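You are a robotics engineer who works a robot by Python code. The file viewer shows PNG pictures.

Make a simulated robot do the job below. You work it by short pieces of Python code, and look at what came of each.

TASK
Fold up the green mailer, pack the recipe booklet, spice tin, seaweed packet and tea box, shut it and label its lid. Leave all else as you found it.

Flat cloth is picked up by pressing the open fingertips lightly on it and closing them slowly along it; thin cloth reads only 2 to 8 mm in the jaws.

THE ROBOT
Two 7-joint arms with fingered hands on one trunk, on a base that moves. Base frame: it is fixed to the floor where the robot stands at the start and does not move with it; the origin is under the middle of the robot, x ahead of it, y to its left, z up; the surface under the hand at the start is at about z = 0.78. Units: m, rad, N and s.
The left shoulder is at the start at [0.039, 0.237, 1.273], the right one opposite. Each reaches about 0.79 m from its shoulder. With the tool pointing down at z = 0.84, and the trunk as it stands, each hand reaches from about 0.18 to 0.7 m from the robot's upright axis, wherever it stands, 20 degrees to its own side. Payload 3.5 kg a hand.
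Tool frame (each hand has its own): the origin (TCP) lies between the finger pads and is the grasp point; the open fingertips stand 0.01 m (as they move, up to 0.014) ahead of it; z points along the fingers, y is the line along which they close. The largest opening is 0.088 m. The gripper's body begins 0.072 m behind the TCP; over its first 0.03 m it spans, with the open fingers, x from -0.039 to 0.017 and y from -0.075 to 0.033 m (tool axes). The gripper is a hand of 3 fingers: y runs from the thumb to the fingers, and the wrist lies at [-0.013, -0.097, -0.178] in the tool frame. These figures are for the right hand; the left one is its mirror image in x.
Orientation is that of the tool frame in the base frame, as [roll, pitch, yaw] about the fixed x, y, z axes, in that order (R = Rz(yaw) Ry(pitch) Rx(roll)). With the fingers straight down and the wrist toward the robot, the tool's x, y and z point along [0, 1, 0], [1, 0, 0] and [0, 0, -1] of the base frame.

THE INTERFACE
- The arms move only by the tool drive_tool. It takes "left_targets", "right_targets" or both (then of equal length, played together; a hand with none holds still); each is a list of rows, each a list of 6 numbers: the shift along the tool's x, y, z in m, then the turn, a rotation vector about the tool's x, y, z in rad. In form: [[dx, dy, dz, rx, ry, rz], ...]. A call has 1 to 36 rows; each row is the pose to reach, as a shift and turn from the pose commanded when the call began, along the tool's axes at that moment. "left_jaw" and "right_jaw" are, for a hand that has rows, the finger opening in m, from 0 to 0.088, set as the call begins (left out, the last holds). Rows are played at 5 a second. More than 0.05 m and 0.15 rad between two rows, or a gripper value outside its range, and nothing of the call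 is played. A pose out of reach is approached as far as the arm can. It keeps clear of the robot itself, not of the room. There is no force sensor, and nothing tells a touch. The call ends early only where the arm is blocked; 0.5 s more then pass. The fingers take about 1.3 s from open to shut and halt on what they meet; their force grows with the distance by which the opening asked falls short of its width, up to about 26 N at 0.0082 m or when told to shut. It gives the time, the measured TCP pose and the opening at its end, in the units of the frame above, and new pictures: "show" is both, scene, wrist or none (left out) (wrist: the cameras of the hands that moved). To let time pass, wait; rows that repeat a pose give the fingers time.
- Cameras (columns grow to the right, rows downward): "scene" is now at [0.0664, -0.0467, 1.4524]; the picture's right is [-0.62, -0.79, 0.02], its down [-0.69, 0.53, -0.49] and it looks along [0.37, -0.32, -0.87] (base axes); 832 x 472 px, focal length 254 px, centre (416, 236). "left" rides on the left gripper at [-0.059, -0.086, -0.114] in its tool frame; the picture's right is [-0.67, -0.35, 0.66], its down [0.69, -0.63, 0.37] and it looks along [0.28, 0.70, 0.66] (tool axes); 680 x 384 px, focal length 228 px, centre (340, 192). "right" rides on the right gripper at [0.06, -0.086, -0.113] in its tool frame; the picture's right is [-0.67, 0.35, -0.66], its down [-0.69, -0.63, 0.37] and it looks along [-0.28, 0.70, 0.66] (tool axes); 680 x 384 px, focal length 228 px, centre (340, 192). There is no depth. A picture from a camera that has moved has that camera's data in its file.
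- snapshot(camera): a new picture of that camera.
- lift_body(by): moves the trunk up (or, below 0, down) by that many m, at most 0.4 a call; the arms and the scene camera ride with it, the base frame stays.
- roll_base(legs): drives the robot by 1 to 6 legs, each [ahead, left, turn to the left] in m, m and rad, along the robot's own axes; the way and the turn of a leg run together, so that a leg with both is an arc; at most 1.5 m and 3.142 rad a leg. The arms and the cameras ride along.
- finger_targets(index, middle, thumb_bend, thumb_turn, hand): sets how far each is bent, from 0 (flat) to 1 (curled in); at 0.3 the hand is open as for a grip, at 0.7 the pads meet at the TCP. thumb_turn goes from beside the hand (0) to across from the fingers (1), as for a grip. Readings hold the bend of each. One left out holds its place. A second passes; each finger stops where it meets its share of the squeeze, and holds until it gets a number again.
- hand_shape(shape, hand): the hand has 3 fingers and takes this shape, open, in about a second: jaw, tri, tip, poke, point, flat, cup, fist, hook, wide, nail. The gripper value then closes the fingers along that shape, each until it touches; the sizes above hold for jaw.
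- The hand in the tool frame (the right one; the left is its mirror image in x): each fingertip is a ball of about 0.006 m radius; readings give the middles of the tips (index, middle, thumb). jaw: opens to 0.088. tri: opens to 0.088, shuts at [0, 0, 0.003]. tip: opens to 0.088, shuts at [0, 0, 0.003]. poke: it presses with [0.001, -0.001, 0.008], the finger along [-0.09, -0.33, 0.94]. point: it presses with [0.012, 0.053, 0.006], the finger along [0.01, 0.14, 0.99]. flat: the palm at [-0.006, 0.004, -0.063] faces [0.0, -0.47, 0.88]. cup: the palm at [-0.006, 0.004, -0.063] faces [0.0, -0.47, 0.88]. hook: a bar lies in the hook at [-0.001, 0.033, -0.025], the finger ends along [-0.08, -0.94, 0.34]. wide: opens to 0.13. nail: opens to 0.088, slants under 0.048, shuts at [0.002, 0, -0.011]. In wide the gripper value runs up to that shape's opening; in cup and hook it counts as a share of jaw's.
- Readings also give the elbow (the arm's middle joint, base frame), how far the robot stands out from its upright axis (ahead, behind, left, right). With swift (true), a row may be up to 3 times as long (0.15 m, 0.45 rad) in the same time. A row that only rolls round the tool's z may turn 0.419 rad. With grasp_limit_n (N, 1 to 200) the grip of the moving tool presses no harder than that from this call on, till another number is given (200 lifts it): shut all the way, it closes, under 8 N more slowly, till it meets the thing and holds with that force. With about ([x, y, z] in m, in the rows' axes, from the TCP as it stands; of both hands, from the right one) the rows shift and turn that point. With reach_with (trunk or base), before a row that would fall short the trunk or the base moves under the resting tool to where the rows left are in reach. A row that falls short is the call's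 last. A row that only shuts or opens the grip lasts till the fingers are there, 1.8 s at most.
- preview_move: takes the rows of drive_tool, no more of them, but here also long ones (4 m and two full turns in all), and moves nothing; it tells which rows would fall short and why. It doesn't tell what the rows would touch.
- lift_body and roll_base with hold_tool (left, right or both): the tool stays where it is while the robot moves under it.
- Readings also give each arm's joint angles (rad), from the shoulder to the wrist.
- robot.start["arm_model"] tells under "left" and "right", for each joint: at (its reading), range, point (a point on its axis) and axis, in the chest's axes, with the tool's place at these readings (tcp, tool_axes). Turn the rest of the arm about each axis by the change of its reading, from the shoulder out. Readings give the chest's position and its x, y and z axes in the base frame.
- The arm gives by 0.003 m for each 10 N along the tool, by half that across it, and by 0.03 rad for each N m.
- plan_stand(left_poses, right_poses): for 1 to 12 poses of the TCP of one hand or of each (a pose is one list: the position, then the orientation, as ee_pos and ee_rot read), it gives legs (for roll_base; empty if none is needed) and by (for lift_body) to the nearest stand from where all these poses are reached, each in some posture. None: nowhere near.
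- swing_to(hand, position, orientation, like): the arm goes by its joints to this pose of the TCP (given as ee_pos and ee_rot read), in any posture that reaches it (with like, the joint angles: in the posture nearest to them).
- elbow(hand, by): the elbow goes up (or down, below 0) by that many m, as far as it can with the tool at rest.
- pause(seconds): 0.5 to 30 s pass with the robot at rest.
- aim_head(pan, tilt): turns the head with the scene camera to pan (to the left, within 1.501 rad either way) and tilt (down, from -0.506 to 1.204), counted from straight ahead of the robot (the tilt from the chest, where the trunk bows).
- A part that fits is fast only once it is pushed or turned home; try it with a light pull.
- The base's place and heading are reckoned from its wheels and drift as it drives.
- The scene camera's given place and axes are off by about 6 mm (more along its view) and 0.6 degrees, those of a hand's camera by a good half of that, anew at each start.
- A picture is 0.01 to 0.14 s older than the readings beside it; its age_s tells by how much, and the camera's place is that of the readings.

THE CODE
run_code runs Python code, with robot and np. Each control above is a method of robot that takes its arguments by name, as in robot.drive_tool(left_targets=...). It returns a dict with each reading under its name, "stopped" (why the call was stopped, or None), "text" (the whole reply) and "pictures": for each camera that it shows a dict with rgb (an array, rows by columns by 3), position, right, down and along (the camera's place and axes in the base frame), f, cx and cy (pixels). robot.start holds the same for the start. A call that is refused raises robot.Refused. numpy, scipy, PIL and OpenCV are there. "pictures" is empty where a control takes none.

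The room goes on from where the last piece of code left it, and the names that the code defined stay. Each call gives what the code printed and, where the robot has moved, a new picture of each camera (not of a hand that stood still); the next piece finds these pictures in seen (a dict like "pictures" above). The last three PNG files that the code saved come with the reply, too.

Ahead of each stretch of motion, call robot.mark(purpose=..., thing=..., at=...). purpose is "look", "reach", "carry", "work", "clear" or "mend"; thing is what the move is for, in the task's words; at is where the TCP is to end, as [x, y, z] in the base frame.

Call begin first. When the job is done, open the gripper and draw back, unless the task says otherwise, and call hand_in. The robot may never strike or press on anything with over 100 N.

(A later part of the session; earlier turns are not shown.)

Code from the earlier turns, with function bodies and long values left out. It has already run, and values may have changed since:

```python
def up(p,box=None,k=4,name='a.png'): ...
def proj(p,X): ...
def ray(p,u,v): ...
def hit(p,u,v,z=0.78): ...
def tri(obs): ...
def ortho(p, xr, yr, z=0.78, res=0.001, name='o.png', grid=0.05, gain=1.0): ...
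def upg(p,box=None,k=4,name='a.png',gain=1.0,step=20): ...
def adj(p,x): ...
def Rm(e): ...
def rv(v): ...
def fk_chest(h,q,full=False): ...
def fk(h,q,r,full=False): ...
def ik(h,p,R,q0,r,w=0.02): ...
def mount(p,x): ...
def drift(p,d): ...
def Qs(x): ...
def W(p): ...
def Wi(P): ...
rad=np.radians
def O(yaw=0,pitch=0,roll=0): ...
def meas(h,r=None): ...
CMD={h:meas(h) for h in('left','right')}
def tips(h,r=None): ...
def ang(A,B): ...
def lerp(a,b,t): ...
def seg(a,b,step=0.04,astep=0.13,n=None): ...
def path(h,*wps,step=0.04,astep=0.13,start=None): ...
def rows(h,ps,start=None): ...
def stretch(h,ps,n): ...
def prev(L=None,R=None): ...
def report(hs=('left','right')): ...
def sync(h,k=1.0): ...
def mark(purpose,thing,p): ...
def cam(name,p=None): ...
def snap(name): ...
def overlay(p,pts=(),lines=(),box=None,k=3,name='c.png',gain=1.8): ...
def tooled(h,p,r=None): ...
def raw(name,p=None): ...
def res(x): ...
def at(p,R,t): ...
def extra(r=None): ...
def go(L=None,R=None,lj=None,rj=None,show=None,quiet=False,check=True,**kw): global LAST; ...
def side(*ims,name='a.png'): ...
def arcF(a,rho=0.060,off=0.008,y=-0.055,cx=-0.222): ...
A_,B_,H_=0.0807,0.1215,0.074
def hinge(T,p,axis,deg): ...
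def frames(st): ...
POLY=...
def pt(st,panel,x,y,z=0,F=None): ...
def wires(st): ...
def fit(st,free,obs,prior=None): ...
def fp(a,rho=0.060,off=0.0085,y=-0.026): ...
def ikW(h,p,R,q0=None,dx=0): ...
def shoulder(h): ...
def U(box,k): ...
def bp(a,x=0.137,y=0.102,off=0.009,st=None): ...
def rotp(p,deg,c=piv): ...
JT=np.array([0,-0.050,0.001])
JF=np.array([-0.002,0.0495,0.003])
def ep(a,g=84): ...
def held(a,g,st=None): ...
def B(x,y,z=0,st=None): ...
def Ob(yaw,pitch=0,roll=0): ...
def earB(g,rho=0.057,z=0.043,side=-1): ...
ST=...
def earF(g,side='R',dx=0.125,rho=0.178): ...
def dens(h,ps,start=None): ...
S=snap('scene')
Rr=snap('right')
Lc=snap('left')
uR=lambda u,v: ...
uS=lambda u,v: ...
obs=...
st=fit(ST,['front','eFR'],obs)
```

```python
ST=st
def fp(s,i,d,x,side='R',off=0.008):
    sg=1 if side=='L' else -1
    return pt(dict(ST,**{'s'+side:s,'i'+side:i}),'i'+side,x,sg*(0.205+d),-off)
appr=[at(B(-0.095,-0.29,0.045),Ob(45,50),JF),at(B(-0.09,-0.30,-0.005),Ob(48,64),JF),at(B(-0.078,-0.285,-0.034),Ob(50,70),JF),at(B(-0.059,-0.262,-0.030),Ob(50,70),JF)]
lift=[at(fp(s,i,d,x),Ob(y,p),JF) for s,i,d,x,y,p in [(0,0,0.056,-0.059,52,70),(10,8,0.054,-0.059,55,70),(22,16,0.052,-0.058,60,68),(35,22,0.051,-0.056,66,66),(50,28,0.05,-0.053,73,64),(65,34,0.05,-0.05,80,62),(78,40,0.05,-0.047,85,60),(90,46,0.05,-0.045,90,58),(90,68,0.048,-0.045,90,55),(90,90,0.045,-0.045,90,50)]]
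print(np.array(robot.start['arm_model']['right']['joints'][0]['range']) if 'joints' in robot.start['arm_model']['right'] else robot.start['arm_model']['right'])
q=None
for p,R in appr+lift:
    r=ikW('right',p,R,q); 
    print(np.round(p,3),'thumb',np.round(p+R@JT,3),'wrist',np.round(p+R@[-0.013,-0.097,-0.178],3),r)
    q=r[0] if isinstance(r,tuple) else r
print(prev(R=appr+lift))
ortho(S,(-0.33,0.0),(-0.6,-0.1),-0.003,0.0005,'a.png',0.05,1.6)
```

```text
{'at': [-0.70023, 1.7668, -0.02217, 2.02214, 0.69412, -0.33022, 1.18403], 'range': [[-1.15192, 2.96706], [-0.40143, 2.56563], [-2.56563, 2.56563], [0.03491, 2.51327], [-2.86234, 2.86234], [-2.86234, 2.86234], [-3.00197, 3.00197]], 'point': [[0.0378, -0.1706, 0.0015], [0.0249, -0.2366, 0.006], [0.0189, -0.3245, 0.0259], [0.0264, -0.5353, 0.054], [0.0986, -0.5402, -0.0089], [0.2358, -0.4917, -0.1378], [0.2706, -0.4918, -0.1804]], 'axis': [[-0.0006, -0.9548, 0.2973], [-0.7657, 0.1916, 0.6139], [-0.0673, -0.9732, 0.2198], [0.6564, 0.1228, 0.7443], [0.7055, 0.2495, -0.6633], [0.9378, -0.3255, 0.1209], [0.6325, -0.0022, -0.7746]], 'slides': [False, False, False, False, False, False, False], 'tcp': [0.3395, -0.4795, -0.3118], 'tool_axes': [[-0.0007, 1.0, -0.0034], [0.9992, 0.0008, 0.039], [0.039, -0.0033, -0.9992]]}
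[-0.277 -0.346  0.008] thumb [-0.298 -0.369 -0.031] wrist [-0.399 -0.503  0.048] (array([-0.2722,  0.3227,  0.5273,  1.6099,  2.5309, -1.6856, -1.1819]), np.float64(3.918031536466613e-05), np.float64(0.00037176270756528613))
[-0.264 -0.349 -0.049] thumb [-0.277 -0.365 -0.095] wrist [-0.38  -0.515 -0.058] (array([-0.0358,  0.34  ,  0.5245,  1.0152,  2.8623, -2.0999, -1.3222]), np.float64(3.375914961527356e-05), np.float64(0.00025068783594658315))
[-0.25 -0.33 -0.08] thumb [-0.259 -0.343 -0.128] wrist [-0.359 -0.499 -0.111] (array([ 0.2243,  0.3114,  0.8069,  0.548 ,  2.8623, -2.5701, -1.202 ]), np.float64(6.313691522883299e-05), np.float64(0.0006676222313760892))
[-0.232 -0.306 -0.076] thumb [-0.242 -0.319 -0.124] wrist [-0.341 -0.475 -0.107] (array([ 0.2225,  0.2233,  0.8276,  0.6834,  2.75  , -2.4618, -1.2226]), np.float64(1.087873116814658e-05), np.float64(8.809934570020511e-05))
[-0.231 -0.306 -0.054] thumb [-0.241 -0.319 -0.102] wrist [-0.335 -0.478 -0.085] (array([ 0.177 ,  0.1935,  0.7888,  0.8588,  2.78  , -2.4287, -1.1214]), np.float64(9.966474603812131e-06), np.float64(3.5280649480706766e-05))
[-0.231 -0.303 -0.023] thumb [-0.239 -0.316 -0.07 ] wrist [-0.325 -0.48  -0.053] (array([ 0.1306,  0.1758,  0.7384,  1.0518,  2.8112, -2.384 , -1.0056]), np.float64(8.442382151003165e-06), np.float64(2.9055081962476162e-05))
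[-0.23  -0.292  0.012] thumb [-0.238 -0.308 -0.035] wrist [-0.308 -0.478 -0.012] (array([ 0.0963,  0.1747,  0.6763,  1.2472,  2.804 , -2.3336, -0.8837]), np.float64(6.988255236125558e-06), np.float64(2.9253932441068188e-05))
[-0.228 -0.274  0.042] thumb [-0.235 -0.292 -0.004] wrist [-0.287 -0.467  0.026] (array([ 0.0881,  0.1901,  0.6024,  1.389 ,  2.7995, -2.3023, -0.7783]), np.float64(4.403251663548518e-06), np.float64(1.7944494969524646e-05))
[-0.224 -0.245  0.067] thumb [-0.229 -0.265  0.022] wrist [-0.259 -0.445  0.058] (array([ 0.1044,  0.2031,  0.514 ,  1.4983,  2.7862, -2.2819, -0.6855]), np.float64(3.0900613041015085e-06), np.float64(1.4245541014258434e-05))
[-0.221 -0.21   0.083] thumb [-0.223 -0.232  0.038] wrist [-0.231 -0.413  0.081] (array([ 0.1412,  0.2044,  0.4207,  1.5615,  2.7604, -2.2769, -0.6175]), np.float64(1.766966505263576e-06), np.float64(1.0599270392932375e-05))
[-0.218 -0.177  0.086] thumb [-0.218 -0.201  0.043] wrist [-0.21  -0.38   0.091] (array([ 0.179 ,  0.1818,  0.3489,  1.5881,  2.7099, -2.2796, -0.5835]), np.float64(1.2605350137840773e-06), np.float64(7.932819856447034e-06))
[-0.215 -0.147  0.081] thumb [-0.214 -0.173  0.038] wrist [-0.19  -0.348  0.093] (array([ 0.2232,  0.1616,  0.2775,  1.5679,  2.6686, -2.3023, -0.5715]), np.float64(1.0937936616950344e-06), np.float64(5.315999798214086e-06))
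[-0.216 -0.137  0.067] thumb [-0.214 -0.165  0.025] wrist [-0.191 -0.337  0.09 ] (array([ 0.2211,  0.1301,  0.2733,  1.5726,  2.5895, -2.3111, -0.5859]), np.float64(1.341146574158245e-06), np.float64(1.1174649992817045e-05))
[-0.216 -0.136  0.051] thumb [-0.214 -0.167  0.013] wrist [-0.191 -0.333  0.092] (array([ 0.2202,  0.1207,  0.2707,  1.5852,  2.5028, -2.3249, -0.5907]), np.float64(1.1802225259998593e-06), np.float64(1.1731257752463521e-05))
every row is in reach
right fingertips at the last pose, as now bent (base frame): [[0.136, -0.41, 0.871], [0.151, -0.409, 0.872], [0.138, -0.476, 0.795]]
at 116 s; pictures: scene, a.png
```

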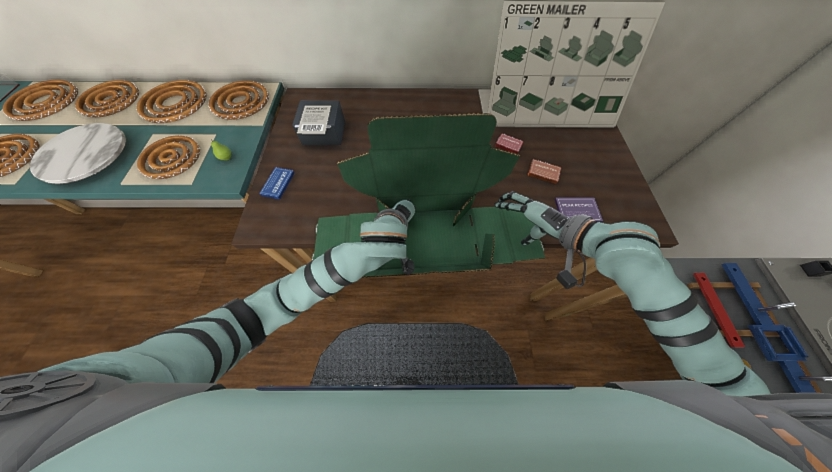

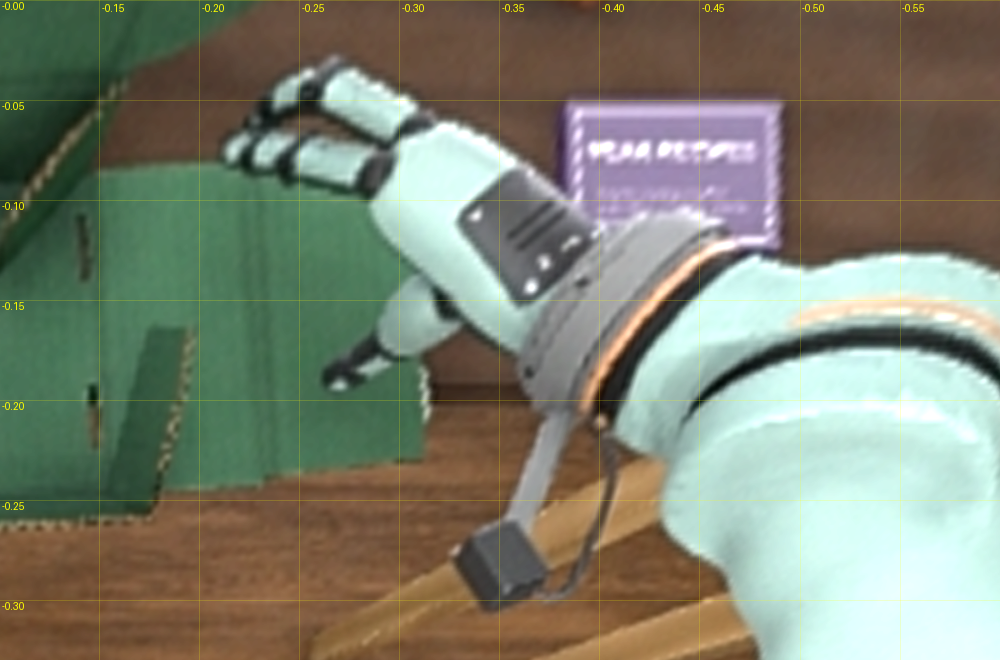

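```python
def rotabout(pose,c,ax,deg):
    Q=rv(np.asarray(ax,float)/np.linalg.norm(ax)*rad(deg)); return (c+Q@(pose[0]-c),Q@pose[1])
L0=CMD['left']; Lm=(meas('left')[0],L0[1])
Lup=rotabout(Lm,B(A_,0,0),B(0,1,0)-B(0,0,0),5)
appr=[at(B(-0.088,-0.285,0.05),Ob(42,48),JF),at(B(-0.094,-0.30,0.0),Ob(43,58),JF),at(B(-0.082,-0.286,-0.034),Ob(44,63),JF),at(B(-0.060,-0.263,-0.034),Ob(45,64),JF)]
Rp=dens('right',appr); n=len(Rp); print(n,Lup[0]-L0[0])
Lp=[lerp(L0,Lup,t) for t in [0.5,1,1,1,1,0.6,0.3]]+[L0]*(n-7)
for p,R in Rp: print(np.round(p+R@JF,3),np.round(p+R@JT,3),np.round(p+R@[0.06,-0.086,-0.113],3))
print(prev(L=Lp,R=Rp))
```

```text
8 [0.0043 0.0012 0.0091]
[-0.174 -0.209  0.098] [-0.242 -0.264  0.049] [-0.348 -0.275  0.129]
[-0.198 -0.245  0.082] [-0.26  -0.297  0.025] [-0.372 -0.317  0.095]
[-0.222 -0.28   0.066] [-0.278 -0.33   0.   ] [-0.394 -0.358  0.061]
[-0.246 -0.316  0.049] [-0.295 -0.363 -0.024] [-0.414 -0.398  0.026]
[-0.249 -0.324  0.024] [-0.293 -0.366 -0.054] [-0.414 -0.406 -0.014]
[-0.251 -0.331 -0.001] [-0.29  -0.369 -0.084] [-0.413 -0.412 -0.054]
[-0.24  -0.317 -0.035] [-0.273 -0.35  -0.123] [-0.397 -0.396 -0.103]
[-0.219 -0.292 -0.035] [-0.251 -0.325 -0.124] [-0.374 -0.374 -0.106]
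every row is in reach
left fingertips at the last pose, as now bent (base frame): [[0.236, -0.266, 0.808], [0.244, -0.258, 0.815], [0.233, -0.257, 0.811]]
right fingertips at the last pose, as now bent (base frame): [[0.113, -0.595, 0.748], [0.124, -0.604, 0.75], [0.083, -0.628, 0.659]]
at 118 s; pictures: scene
```

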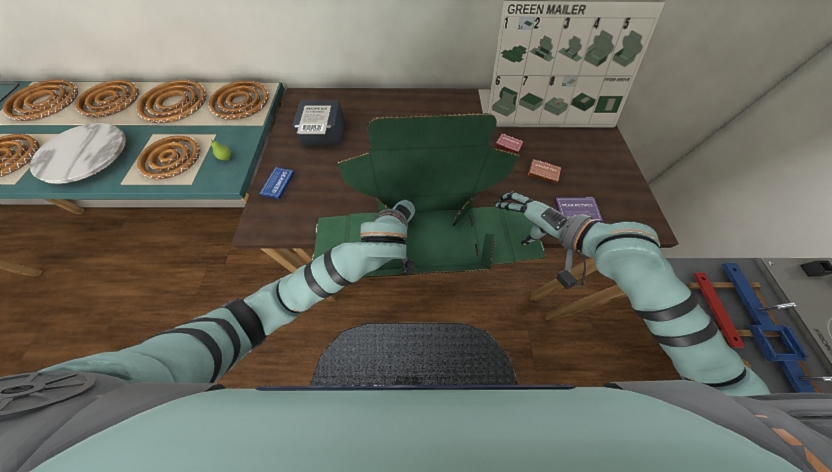

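```python
mark('reach','green mailer: right side wall',Rp[-1][0])
go(L=Lp,R=Rp)
S=snap('scene'); Rr=snap('right'); Lc=snap('left')
overlay(S,list(tips('right')),wires(ST),(420,170,600,320),6,'a.png',1.6)
overlay(Rr,list(tips('right')),wires(ST),None,2,'b.png',1.5)
```

```text
NOTE ["left joints allow a turn about the tool's z of: [5.236, -0.873]", "right joints allow a turn about the tool's z of: [1.571, -2.443]"]
t 120.6
left tcp [-0.1401  0.0532  0.0333] err mm [0.8 1.1 5.4] rot [-0.1 -0.3 -0.1] open 0.0001 jaw [0.71, 0.72, 0.68, 1.0]
   tipsW [[-0.1391, 0.0496, 0.0291], [-0.1336, 0.0596, 0.0362], [-0.1449, 0.0595, 0.0314]] tool [[-0.0042, 0.0024, 0.0028], [0.0092, 0.002, 0.0018], [0.0016, -0.0077, 0.0021]] q [0.476, 0.309, -0.866, 2.0, 0.281, -1.724, 0.834]
right tcp [-0.2365 -0.3103 -0.0773] err mm [ 0.7 -0.9  0.9] rot [-0.1 -0.2  0.1] open 0.0809 jaw [0.31, 0.3, 0.34, 0.97]
   tipsW [[-0.2242, -0.2898, -0.0339], [-0.2131, -0.2976, -0.0327], [-0.2503, -0.3264, -0.123]] tool [[0.0043, 0.0493, 0.0021], [-0.0092, 0.051, 0.0029], [-0.0002, -0.0504, 0.0009]] q [0.03, 0.227, 0.564, 0.97, 2.707, -2.019, -1.44]
at 121 s; pictures: scene, right, a.png, b.png
```

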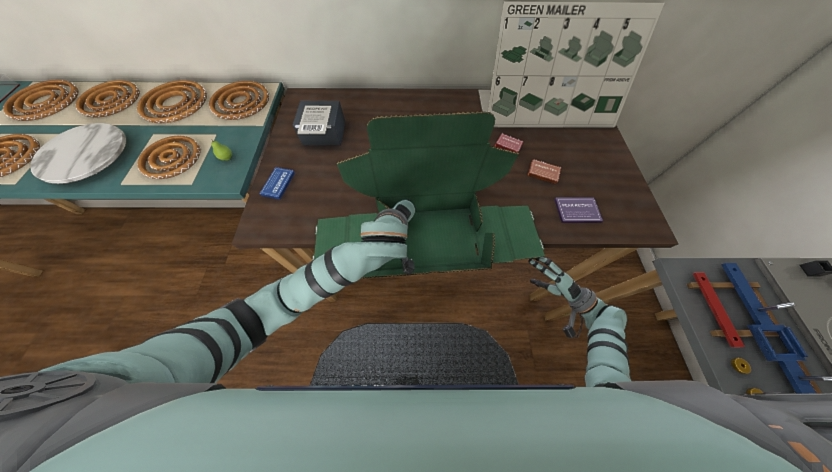

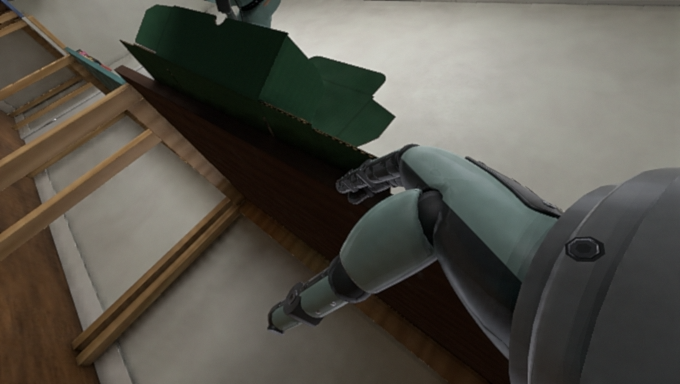

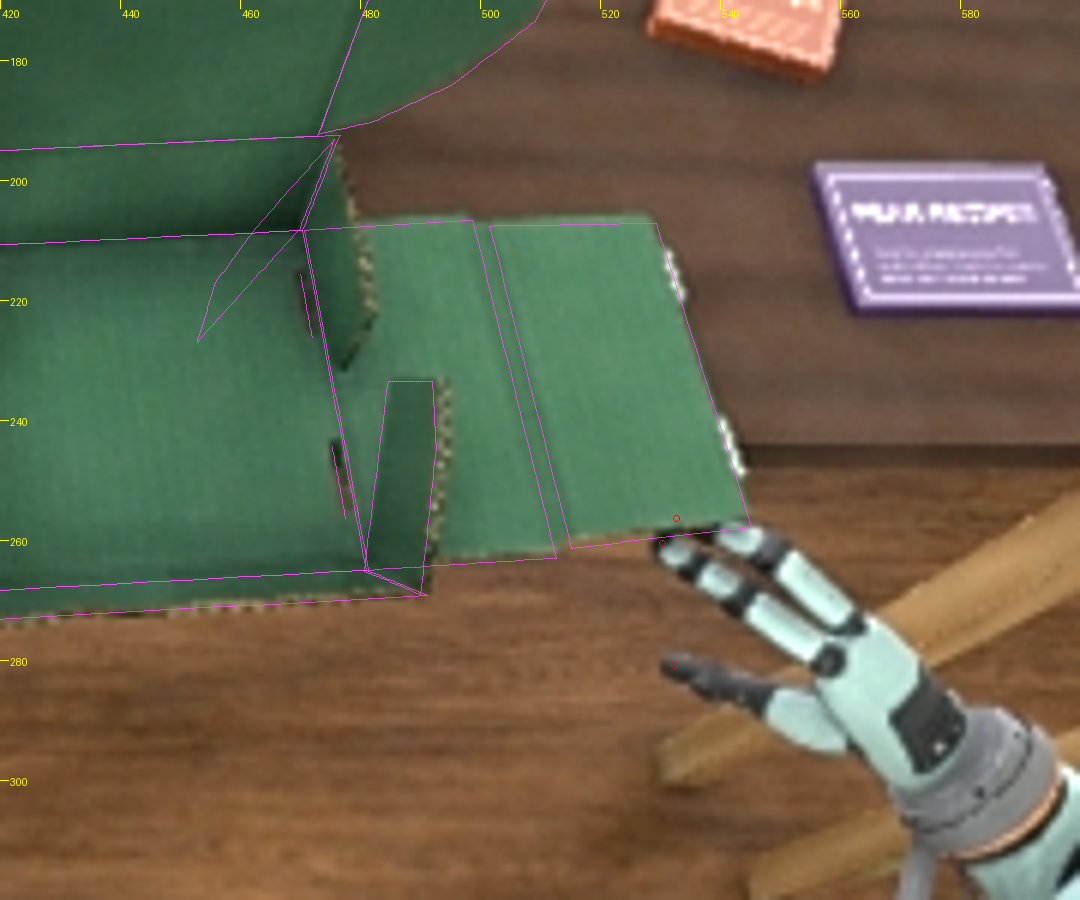

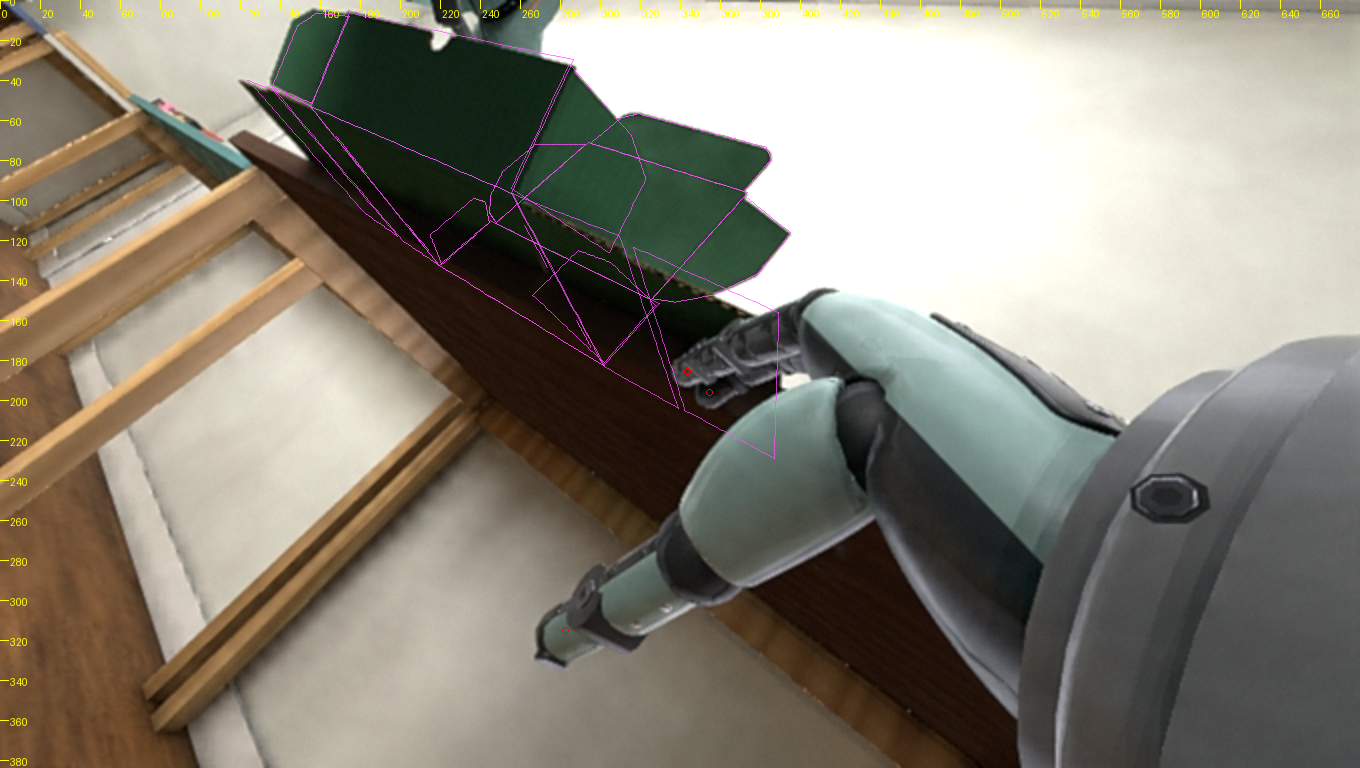

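```python
uS=U((420,170,600,320),6)
obs=[(S,uS(653,216),'iR',0.073,-0.279),(S,uS(750,522),'iR',-0.073,-0.279),(S,uS(344,370),'eBR',0.083,-0.196),(S,uS(375,318),'eBR',0.136,-0.196),
     (S,proj(S,pt(ST,'base',0.0807,0.1215)),'base',0.0807,0.1215),(S,proj(S,pt(ST,'iL',0.073,0.279)),'iL',0.073,0.279)]
ST['eBR']=88; ST['sR']=0.3
ST=fit(ST,['x','y','yaw','eBR'],obs)
lift=[at(fp(s,i,d,x),Ob(y,p),JF) for s,i,d,x,y,p in [(0,0,0.056,-0.060,47,65),(10,8,0.054,-0.059,52,67),(22,16,0.052,-0.058,59,67),(35,22,0.051,-0.056,66,66),(50,28,0.05,-0.053,73,64)]]
Rp=dens('right',lift); print(len(Rp))
mark('work','green mailer: right side wall',Rp[-1][0])
go(R=Rp); report(['left'])
S=snap('scene'); Rr=snap('right')
st=dict(ST,sR=50,iR=28)
overlay(S,list(tips('right')),wires(st),(420,140,600,300),6,'a.png',1.6)
overlay(Rr,list(tips('right')),wires(st),None,2,'b.png',1.5)
```

```text
{'x': -0.1731, 'y': -0.0274, 'yaw': 3.9125, 'eBR': 84.8126} res [-0.1  0.5 -0.1 -0.4  0.   0.6 -0.  -0.5  0.1 -0.3  0.1  0.2]
5
NOTE ["right joints allow a turn about the tool's z of: [4.189, 0.0]"]
t 122.4
right tcp [-0.222  -0.2466  0.0682] err mm [-1.7 -0.4  1. ] rot [-0.1 -0.3 -0. ] open 0.0814 jaw [0.31, 0.3, 0.34, 0.97]
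   tipsW [[-0.2211, -0.2227, 0.1115], [-0.2075, -0.2243, 0.1115], [-0.2265, -0.2675, 0.0225]] tool [[0.0043, 0.0493, 0.0021], [-0.0093, 0.0499, 0.0035], [-0.0002, -0.0504, 0.0009]] q [0.038, 0.394, 0.29, 1.494, 2.824, -2.004, -0.946]
left tcp [-0.14    0.0531  0.0334] err mm [0.9 1.  5.5] rot [ 0.  -0.2 -0.2] open 0.0001 jaw [0.71, 0.72, 0.68, 1.0]
   tipsW [[-0.139, 0.0495, 0.0292], [-0.1335, 0.0595, 0.0363], [-0.1448, 0.0594, 0.0315]] tool [[-0.0042, 0.0024, 0.0028], [0.0092, 0.002, 0.0018], [0.0016, -0.0077, 0.0021]] q [0.475, 0.309, -0.866, 2.004, 0.283, -1.728, 0.834]
at 122 s; pictures: scene, right, a.png, b.png
```

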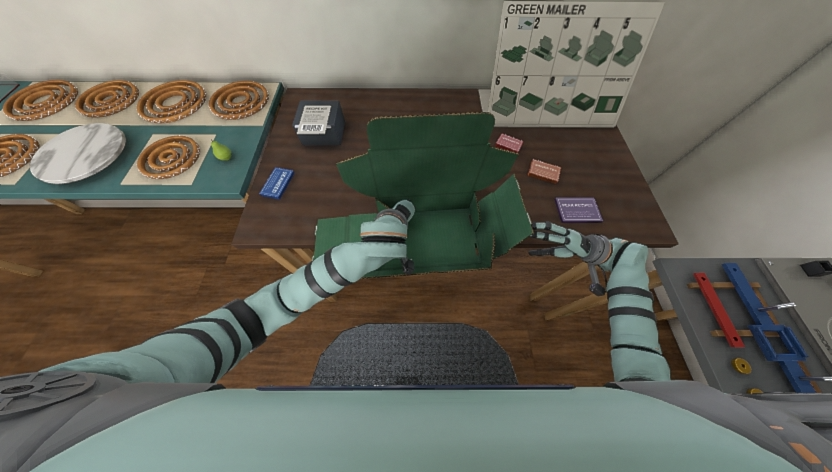

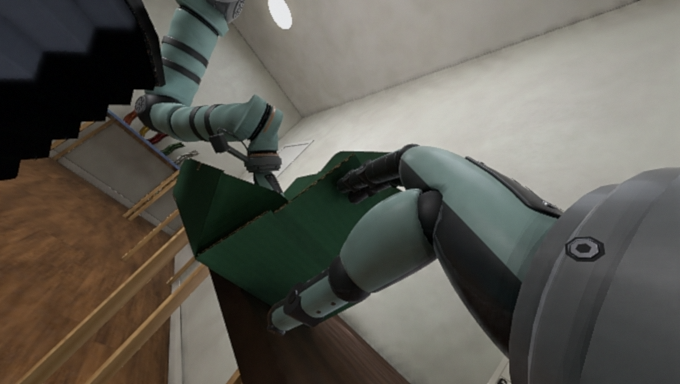

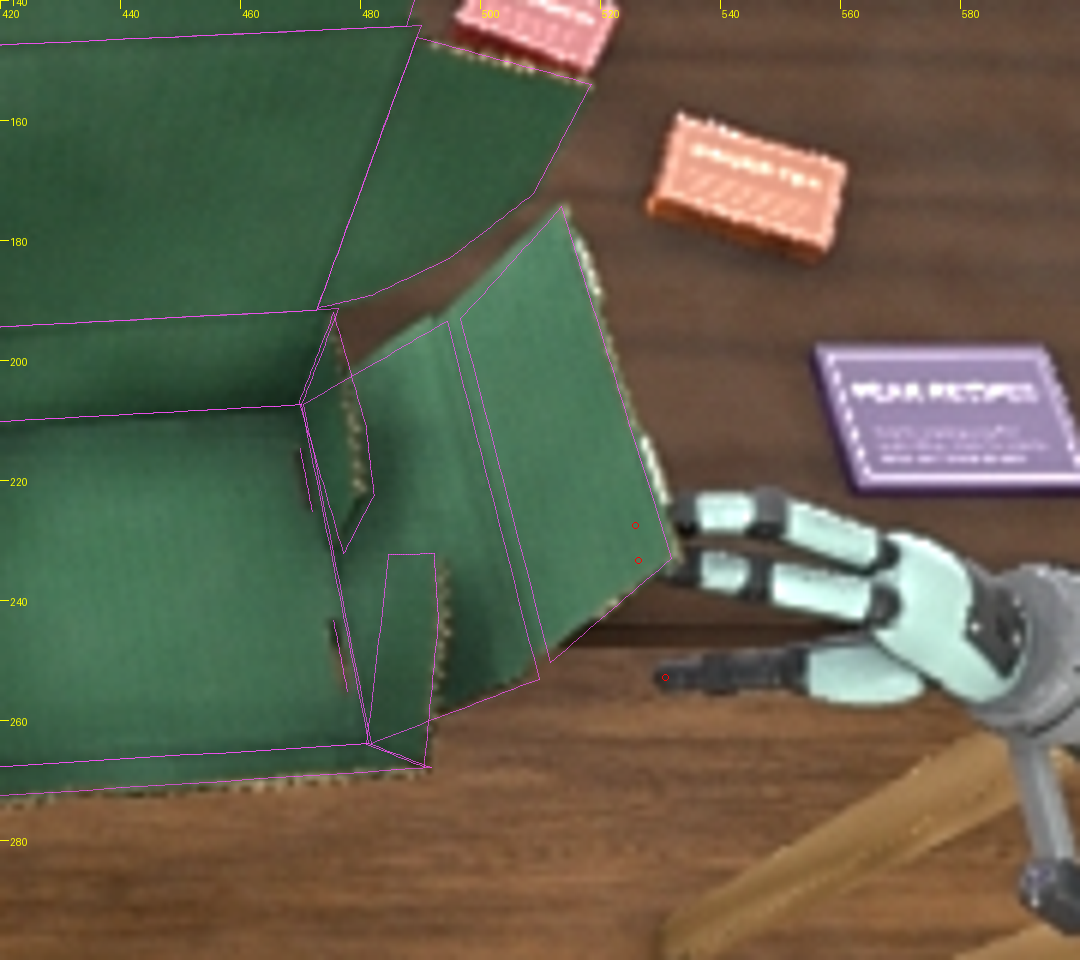

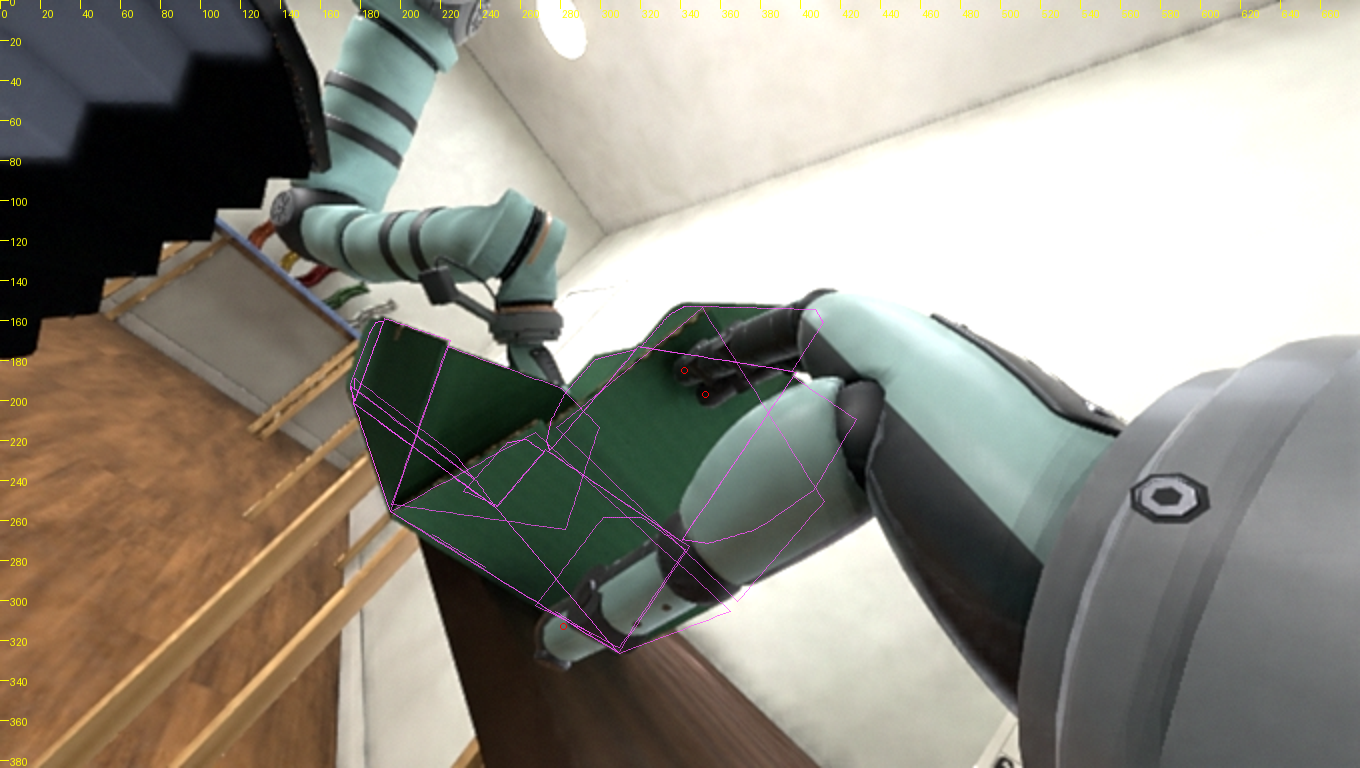

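```python
lift=[at(fp(s,i,d,x),Ob(y,p),JF) for s,i,d,x,y,p in [(60,23,0.05,-0.052,76,63),(68,25,0.05,-0.05,80,62),(78,28,0.05,-0.048,84,60)]]
Rp=dens('right',lift); print(len(Rp))
go(R=Rp); report(['left'])
S=snap('scene'); Rr=snap('right')
st=dict(ST,sR=78,iR=28)
overlay(S,list(tips('right')),wires(st),(420,140,600,300),6,'a.png',1.6)
overlay(Rr,list(tips('right')),wires(st),(120,60,520,384),3,'b.png',1.8)
```

```text
3
NOTE ["right joints allow a turn about the tool's z of: [4.189, -0.175]"]
t 125.6
right tcp [-0.2177 -0.1958  0.0905] err mm [-2.7 -6.3  1.8] rot [ 0.8 -0.8  0.2] open 0.0803 jaw [0.31, 0.34, 0.34, 0.97]
   tipsW [[-0.2238, -0.1698, 0.1312], [-0.2093, -0.1711, 0.1292], [-0.2177, -0.2196, 0.0461]] tool [[0.0064, 0.0482, 0.0026], [-0.0081, 0.0459, 0.003], [-0.0002, -0.0504, 0.0009]] q [0.131, 0.417, 0.15, 1.571, 2.779, -1.993, -0.853]
left tcp [-0.1389  0.0529  0.0371] err mm [2.  0.8 9.2] rot [ 0.  -0.5  0.2] open 0.0001 jaw [0.71, 0.71, 0.68, 1.0]
   tipsW [[-0.1388, 0.0496, 0.0314], [-0.1297, 0.061, 0.0395], [-0.1417, 0.0605, 0.0369]] tool [[-0.0051, 0.0013, 0.0039], [0.0114, 0.0032, 0.0038], [0.0044, -0.0066, 0.0017]] q [0.476, 0.309, -0.857, 2.009, 0.288, -1.737, 0.833]
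at 126 s; pictures: scene, right, left, a.png, b.png
```

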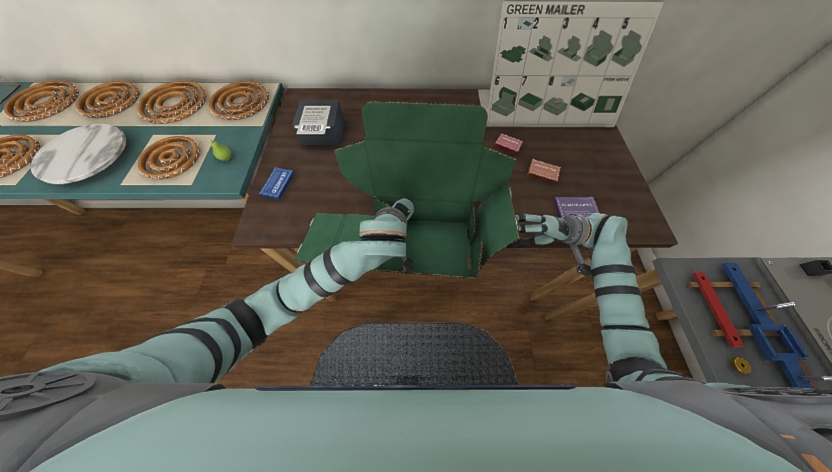

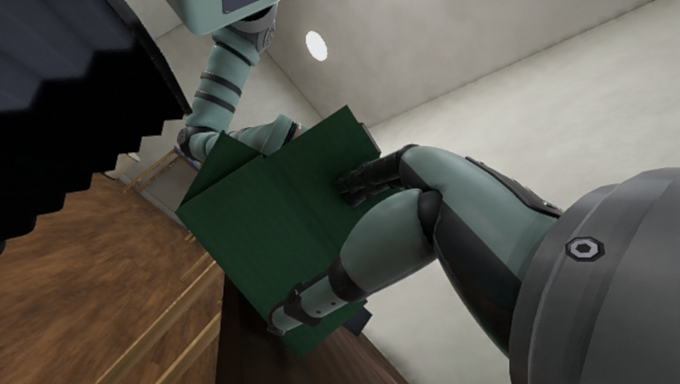

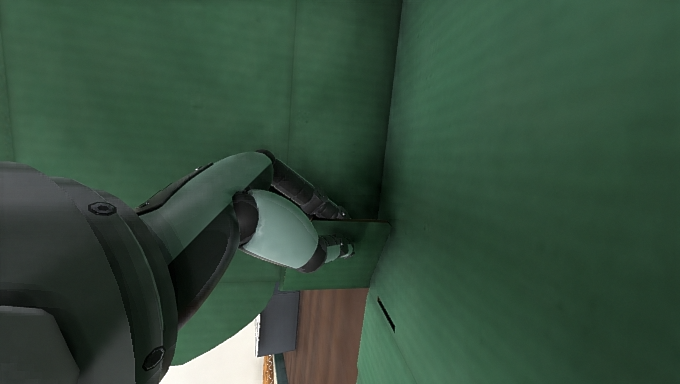

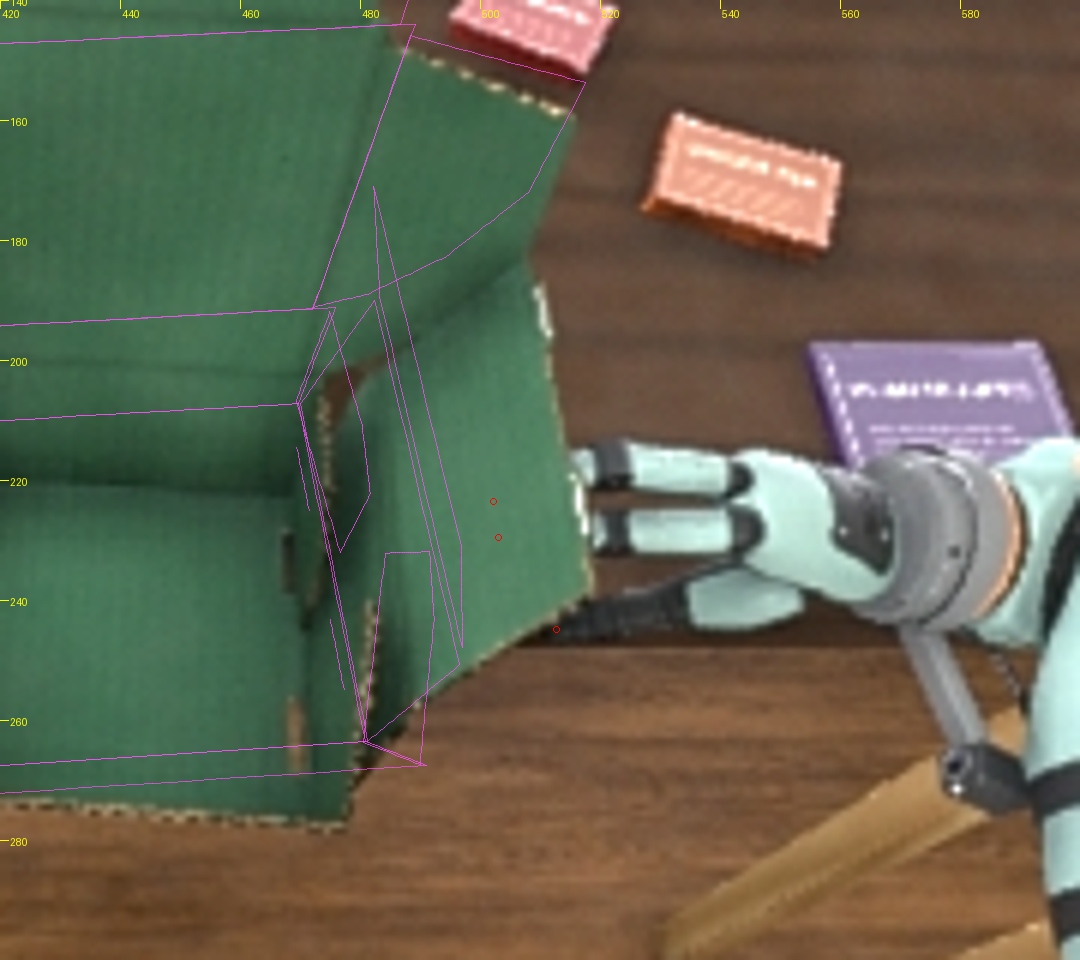

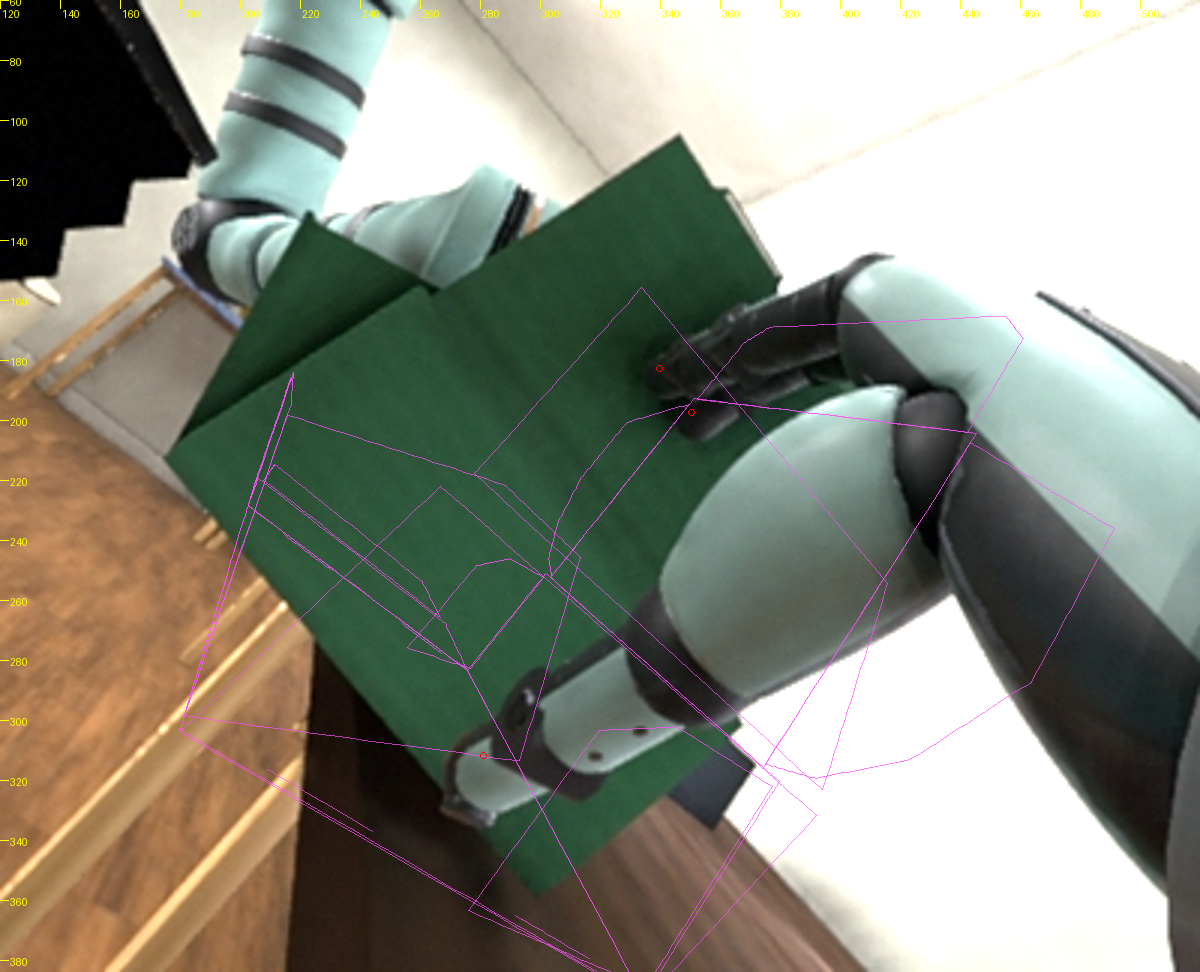

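```python
Lc=snap('left')
uS=U((420,140,600,300),6); uR=U((120,60,520,384),3)
obs=[(S,uS(530,258),'iR',0.073,-0.279),(S,uS(594,592),'iR',-0.073,-0.279),(S,uS(345,828),'front',-0.1547,-0.1215),(S,uS(576,118),'dR',0.278,-0.178),(S,uS(392,44),'dR',0.303,-0.1125),
 (Rr,uR(680,134),'iR',-0.073,-0.279),(Rr,uR(165,458),'sR',-0.0807,-0.1225),(Rr,uR(540,895),'sR',0.0807,-0.1225),(Rr,uR(420,285),'sR',-0.0807,-0.198),(Rr,uR(308,212),'front',-0.1547,-0.1215),
 (S,np.array([335.5,150.5]),'dL',0.278,0.178)]
st=fit(dict(ST,sR=60,iR=15),['x','y','z','yaw','tilt','roll','sR','iR','lid','front','dR'],obs)
overlay(S,list(tips('right')),wires(st),(280,90,560,300),4.5,'a.png',1.6)
overlay(Rr,list(tips('right')),wires(st),(120,60,520,384),3,'b.png',1.8)
upg(S,(460,160,530,230),14,'c.png',2.0)
```

```text
{'x': -0.2003, 'y': -0.008, 'z': 0.0165, 'yaw': -5.8995, 'tilt': 10.231, 'roll': -1.5141, 'sR': 79.5716, 'iR': -23.0666, 'lid': 0.4542, 'front': 61.2428, 'dR': -2.5796} res [ 0.6 -0.4  0.1 -0.8  0.8  0.   0.  -0.  -0.7  0.4 -0.3 -0.1 -0.  -0.9  0.3 -0.5 -0.5  1.4 -0.   0.   0.8 -0. ]
at 126 s; pictures: a.png, b.png, c.png
```

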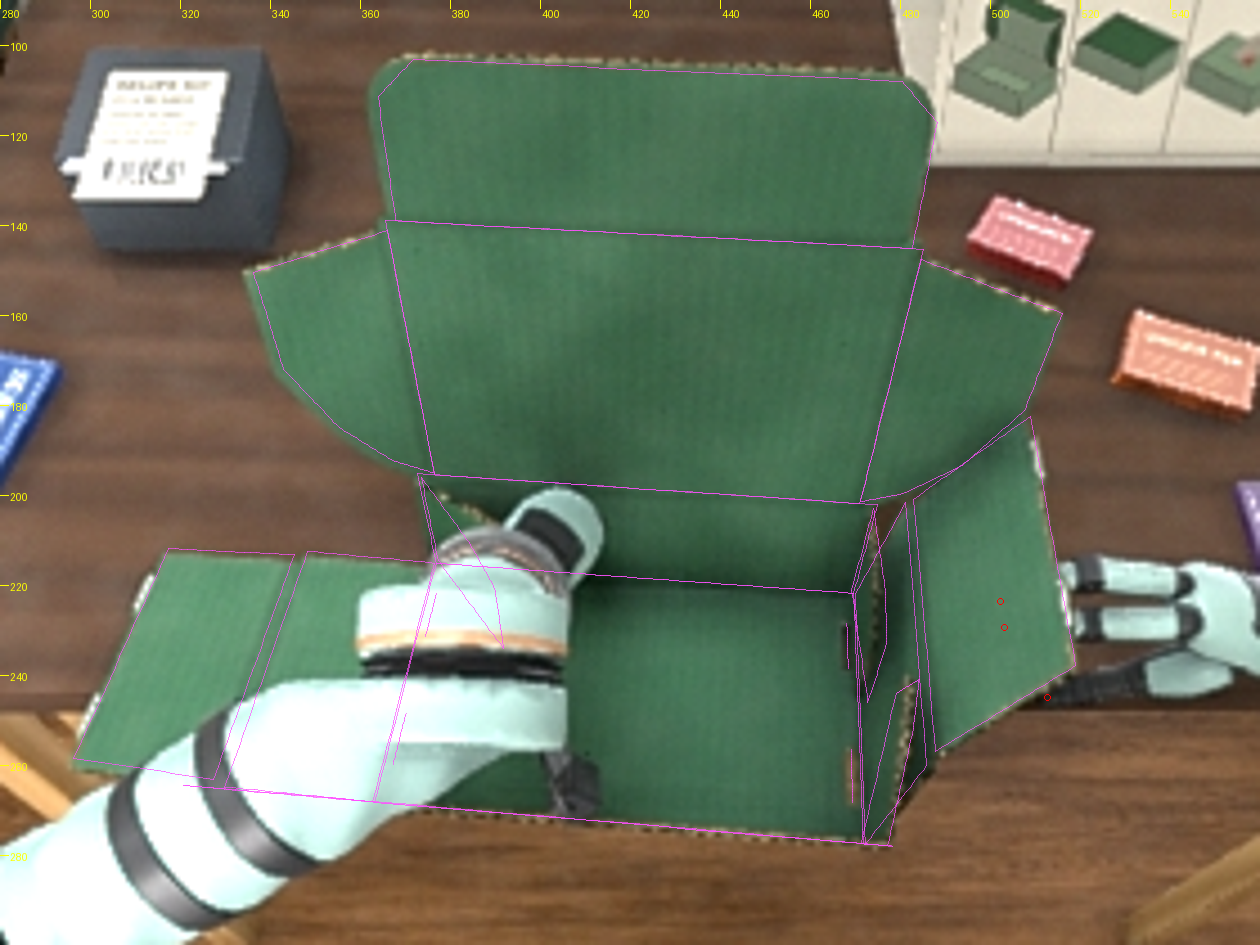

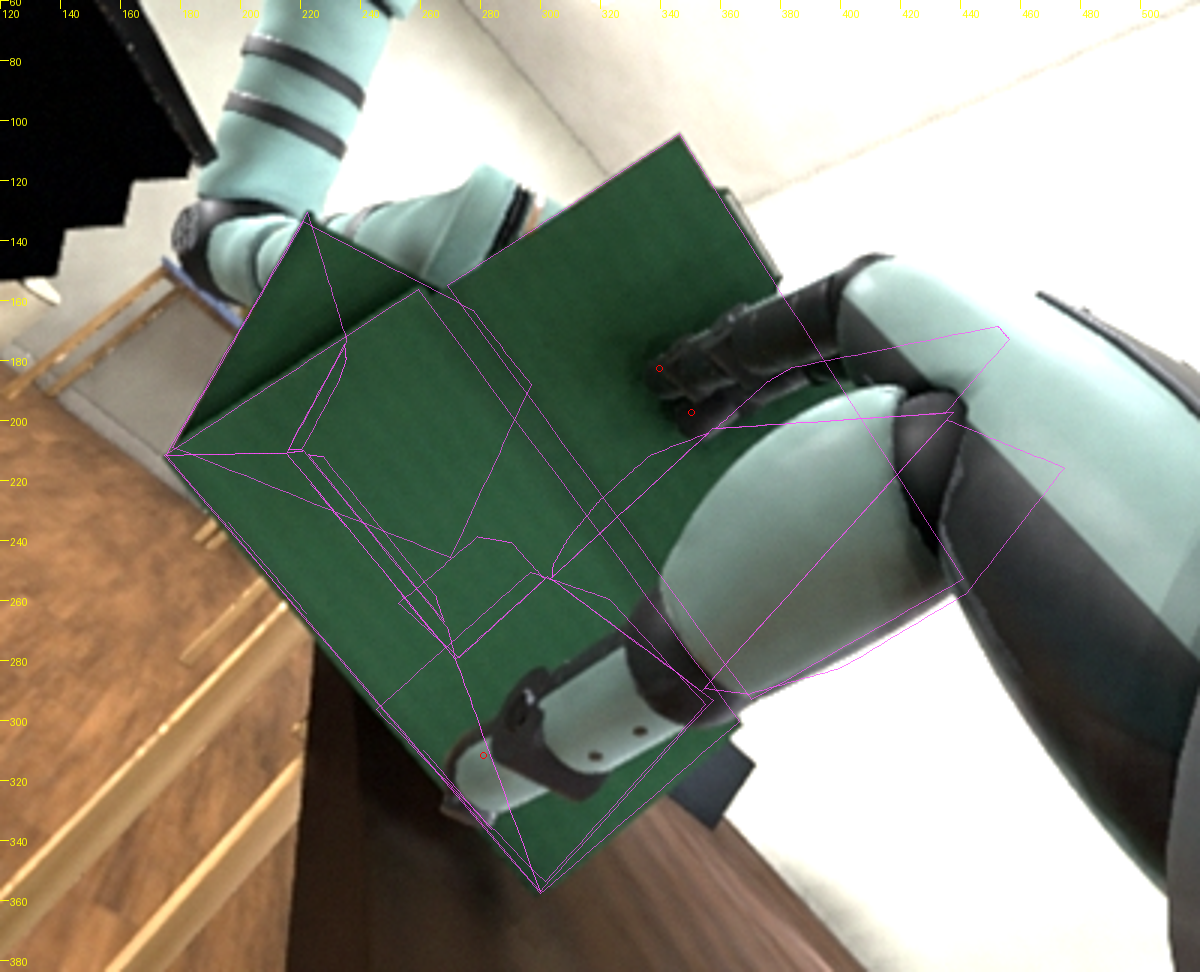

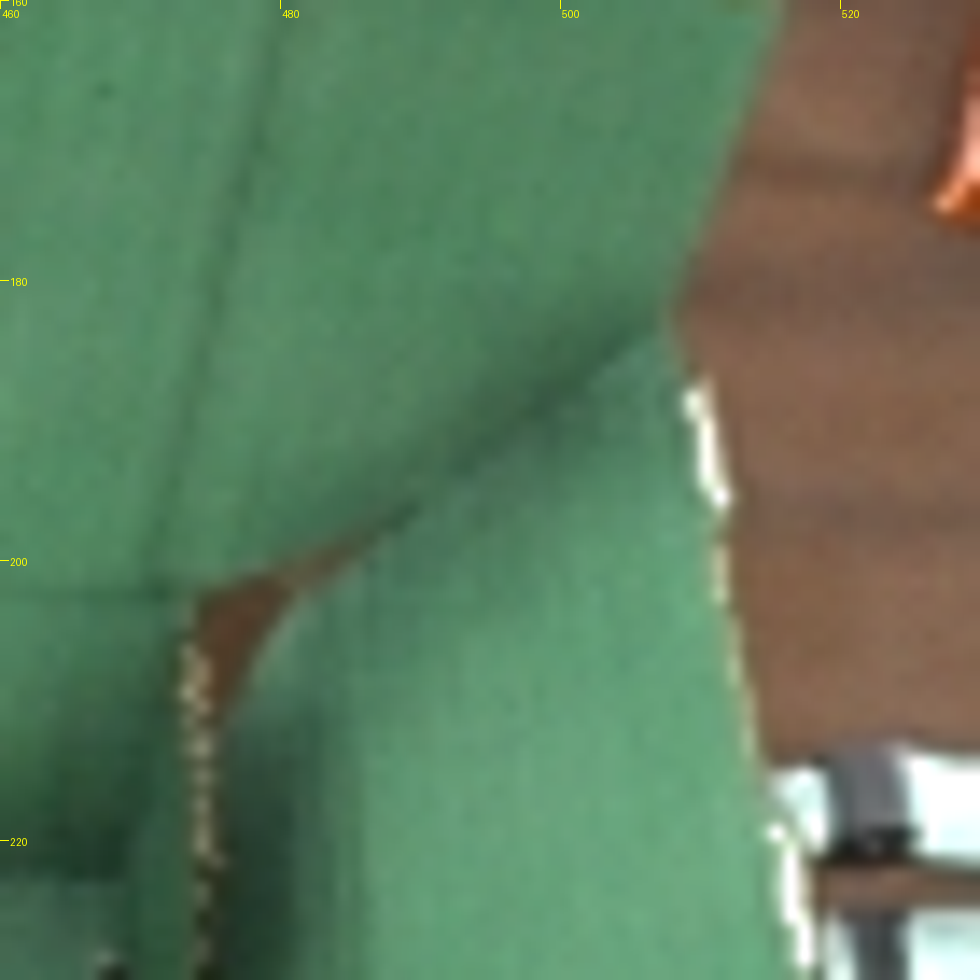

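```python
Rp=dens('right',[at(fp(68,25,0.05,-0.05),Ob(80,62),JF),at(fp(58,22,0.05,-0.052),Ob(74,62),JF),at(fp(46,24,0.05,-0.054),Ob(67,60),JF),at(np.array([-0.22,-0.26,0.115]),Ob(58,56),JF)])
print(len(Rp))
mark('mend','green mailer: ease off the jammed side wall',Rp[-1][0])
go(R=Rp); report(['left'])
S=snap('scene'); Rr=snap('right')
st=dict(st,z=-0.001,tilt=0,roll=0,sR=35,iR=0)
overlay(S,list(tips('right')),wires(st),(280,90,580,300),4,'a.png',1.6)
overlay(Rr,list(tips('right')),wires(st),(80,0,520,384),3,'b.png',1.8)
```

```text
5
NOTE ["right joints allow a turn about the tool's z of: [2.793, -3.316]"]
t 128.6
right tcp [-0.2369 -0.2852  0.0763] err mm [-1.   0.5  0.7] rot [-0.  -0.1 -0.1] open 0.0831 jaw [0.3, 0.3, 0.35, 0.97]
   tipsW [[-0.2265, -0.2557, 0.1166], [-0.2144, -0.2624, 0.117], [-0.2501, -0.309, 0.0348]] tool [[0.0046, 0.0507, 0.0031], [-0.0092, 0.0509, 0.0027], [0.0004, -0.0496, 0.0006]] q [-0.12, 0.333, 0.468, 1.733, 2.587, -1.794, -0.934]
left tcp [-0.1404  0.0519  0.0347] err mm [ 0.5 -0.1  6.8] rot [-0.  -0.6  0.2] open 0.0001 jaw [0.71, 0.71, 0.68, 1.0]
   tipsW [[-0.1403, 0.0487, 0.029], [-0.1312, 0.06, 0.0371], [-0.1432, 0.0596, 0.0345]] tool [[-0.0051, 0.0013, 0.0039], [0.0114, 0.0032, 0.0038], [0.0044, -0.0066, 0.0017]] q [0.475, 0.305, -0.864, 2.009, 0.279, -1.735, 0.836]
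at 129 s; pictures: scene, right, a.png, b.png
```

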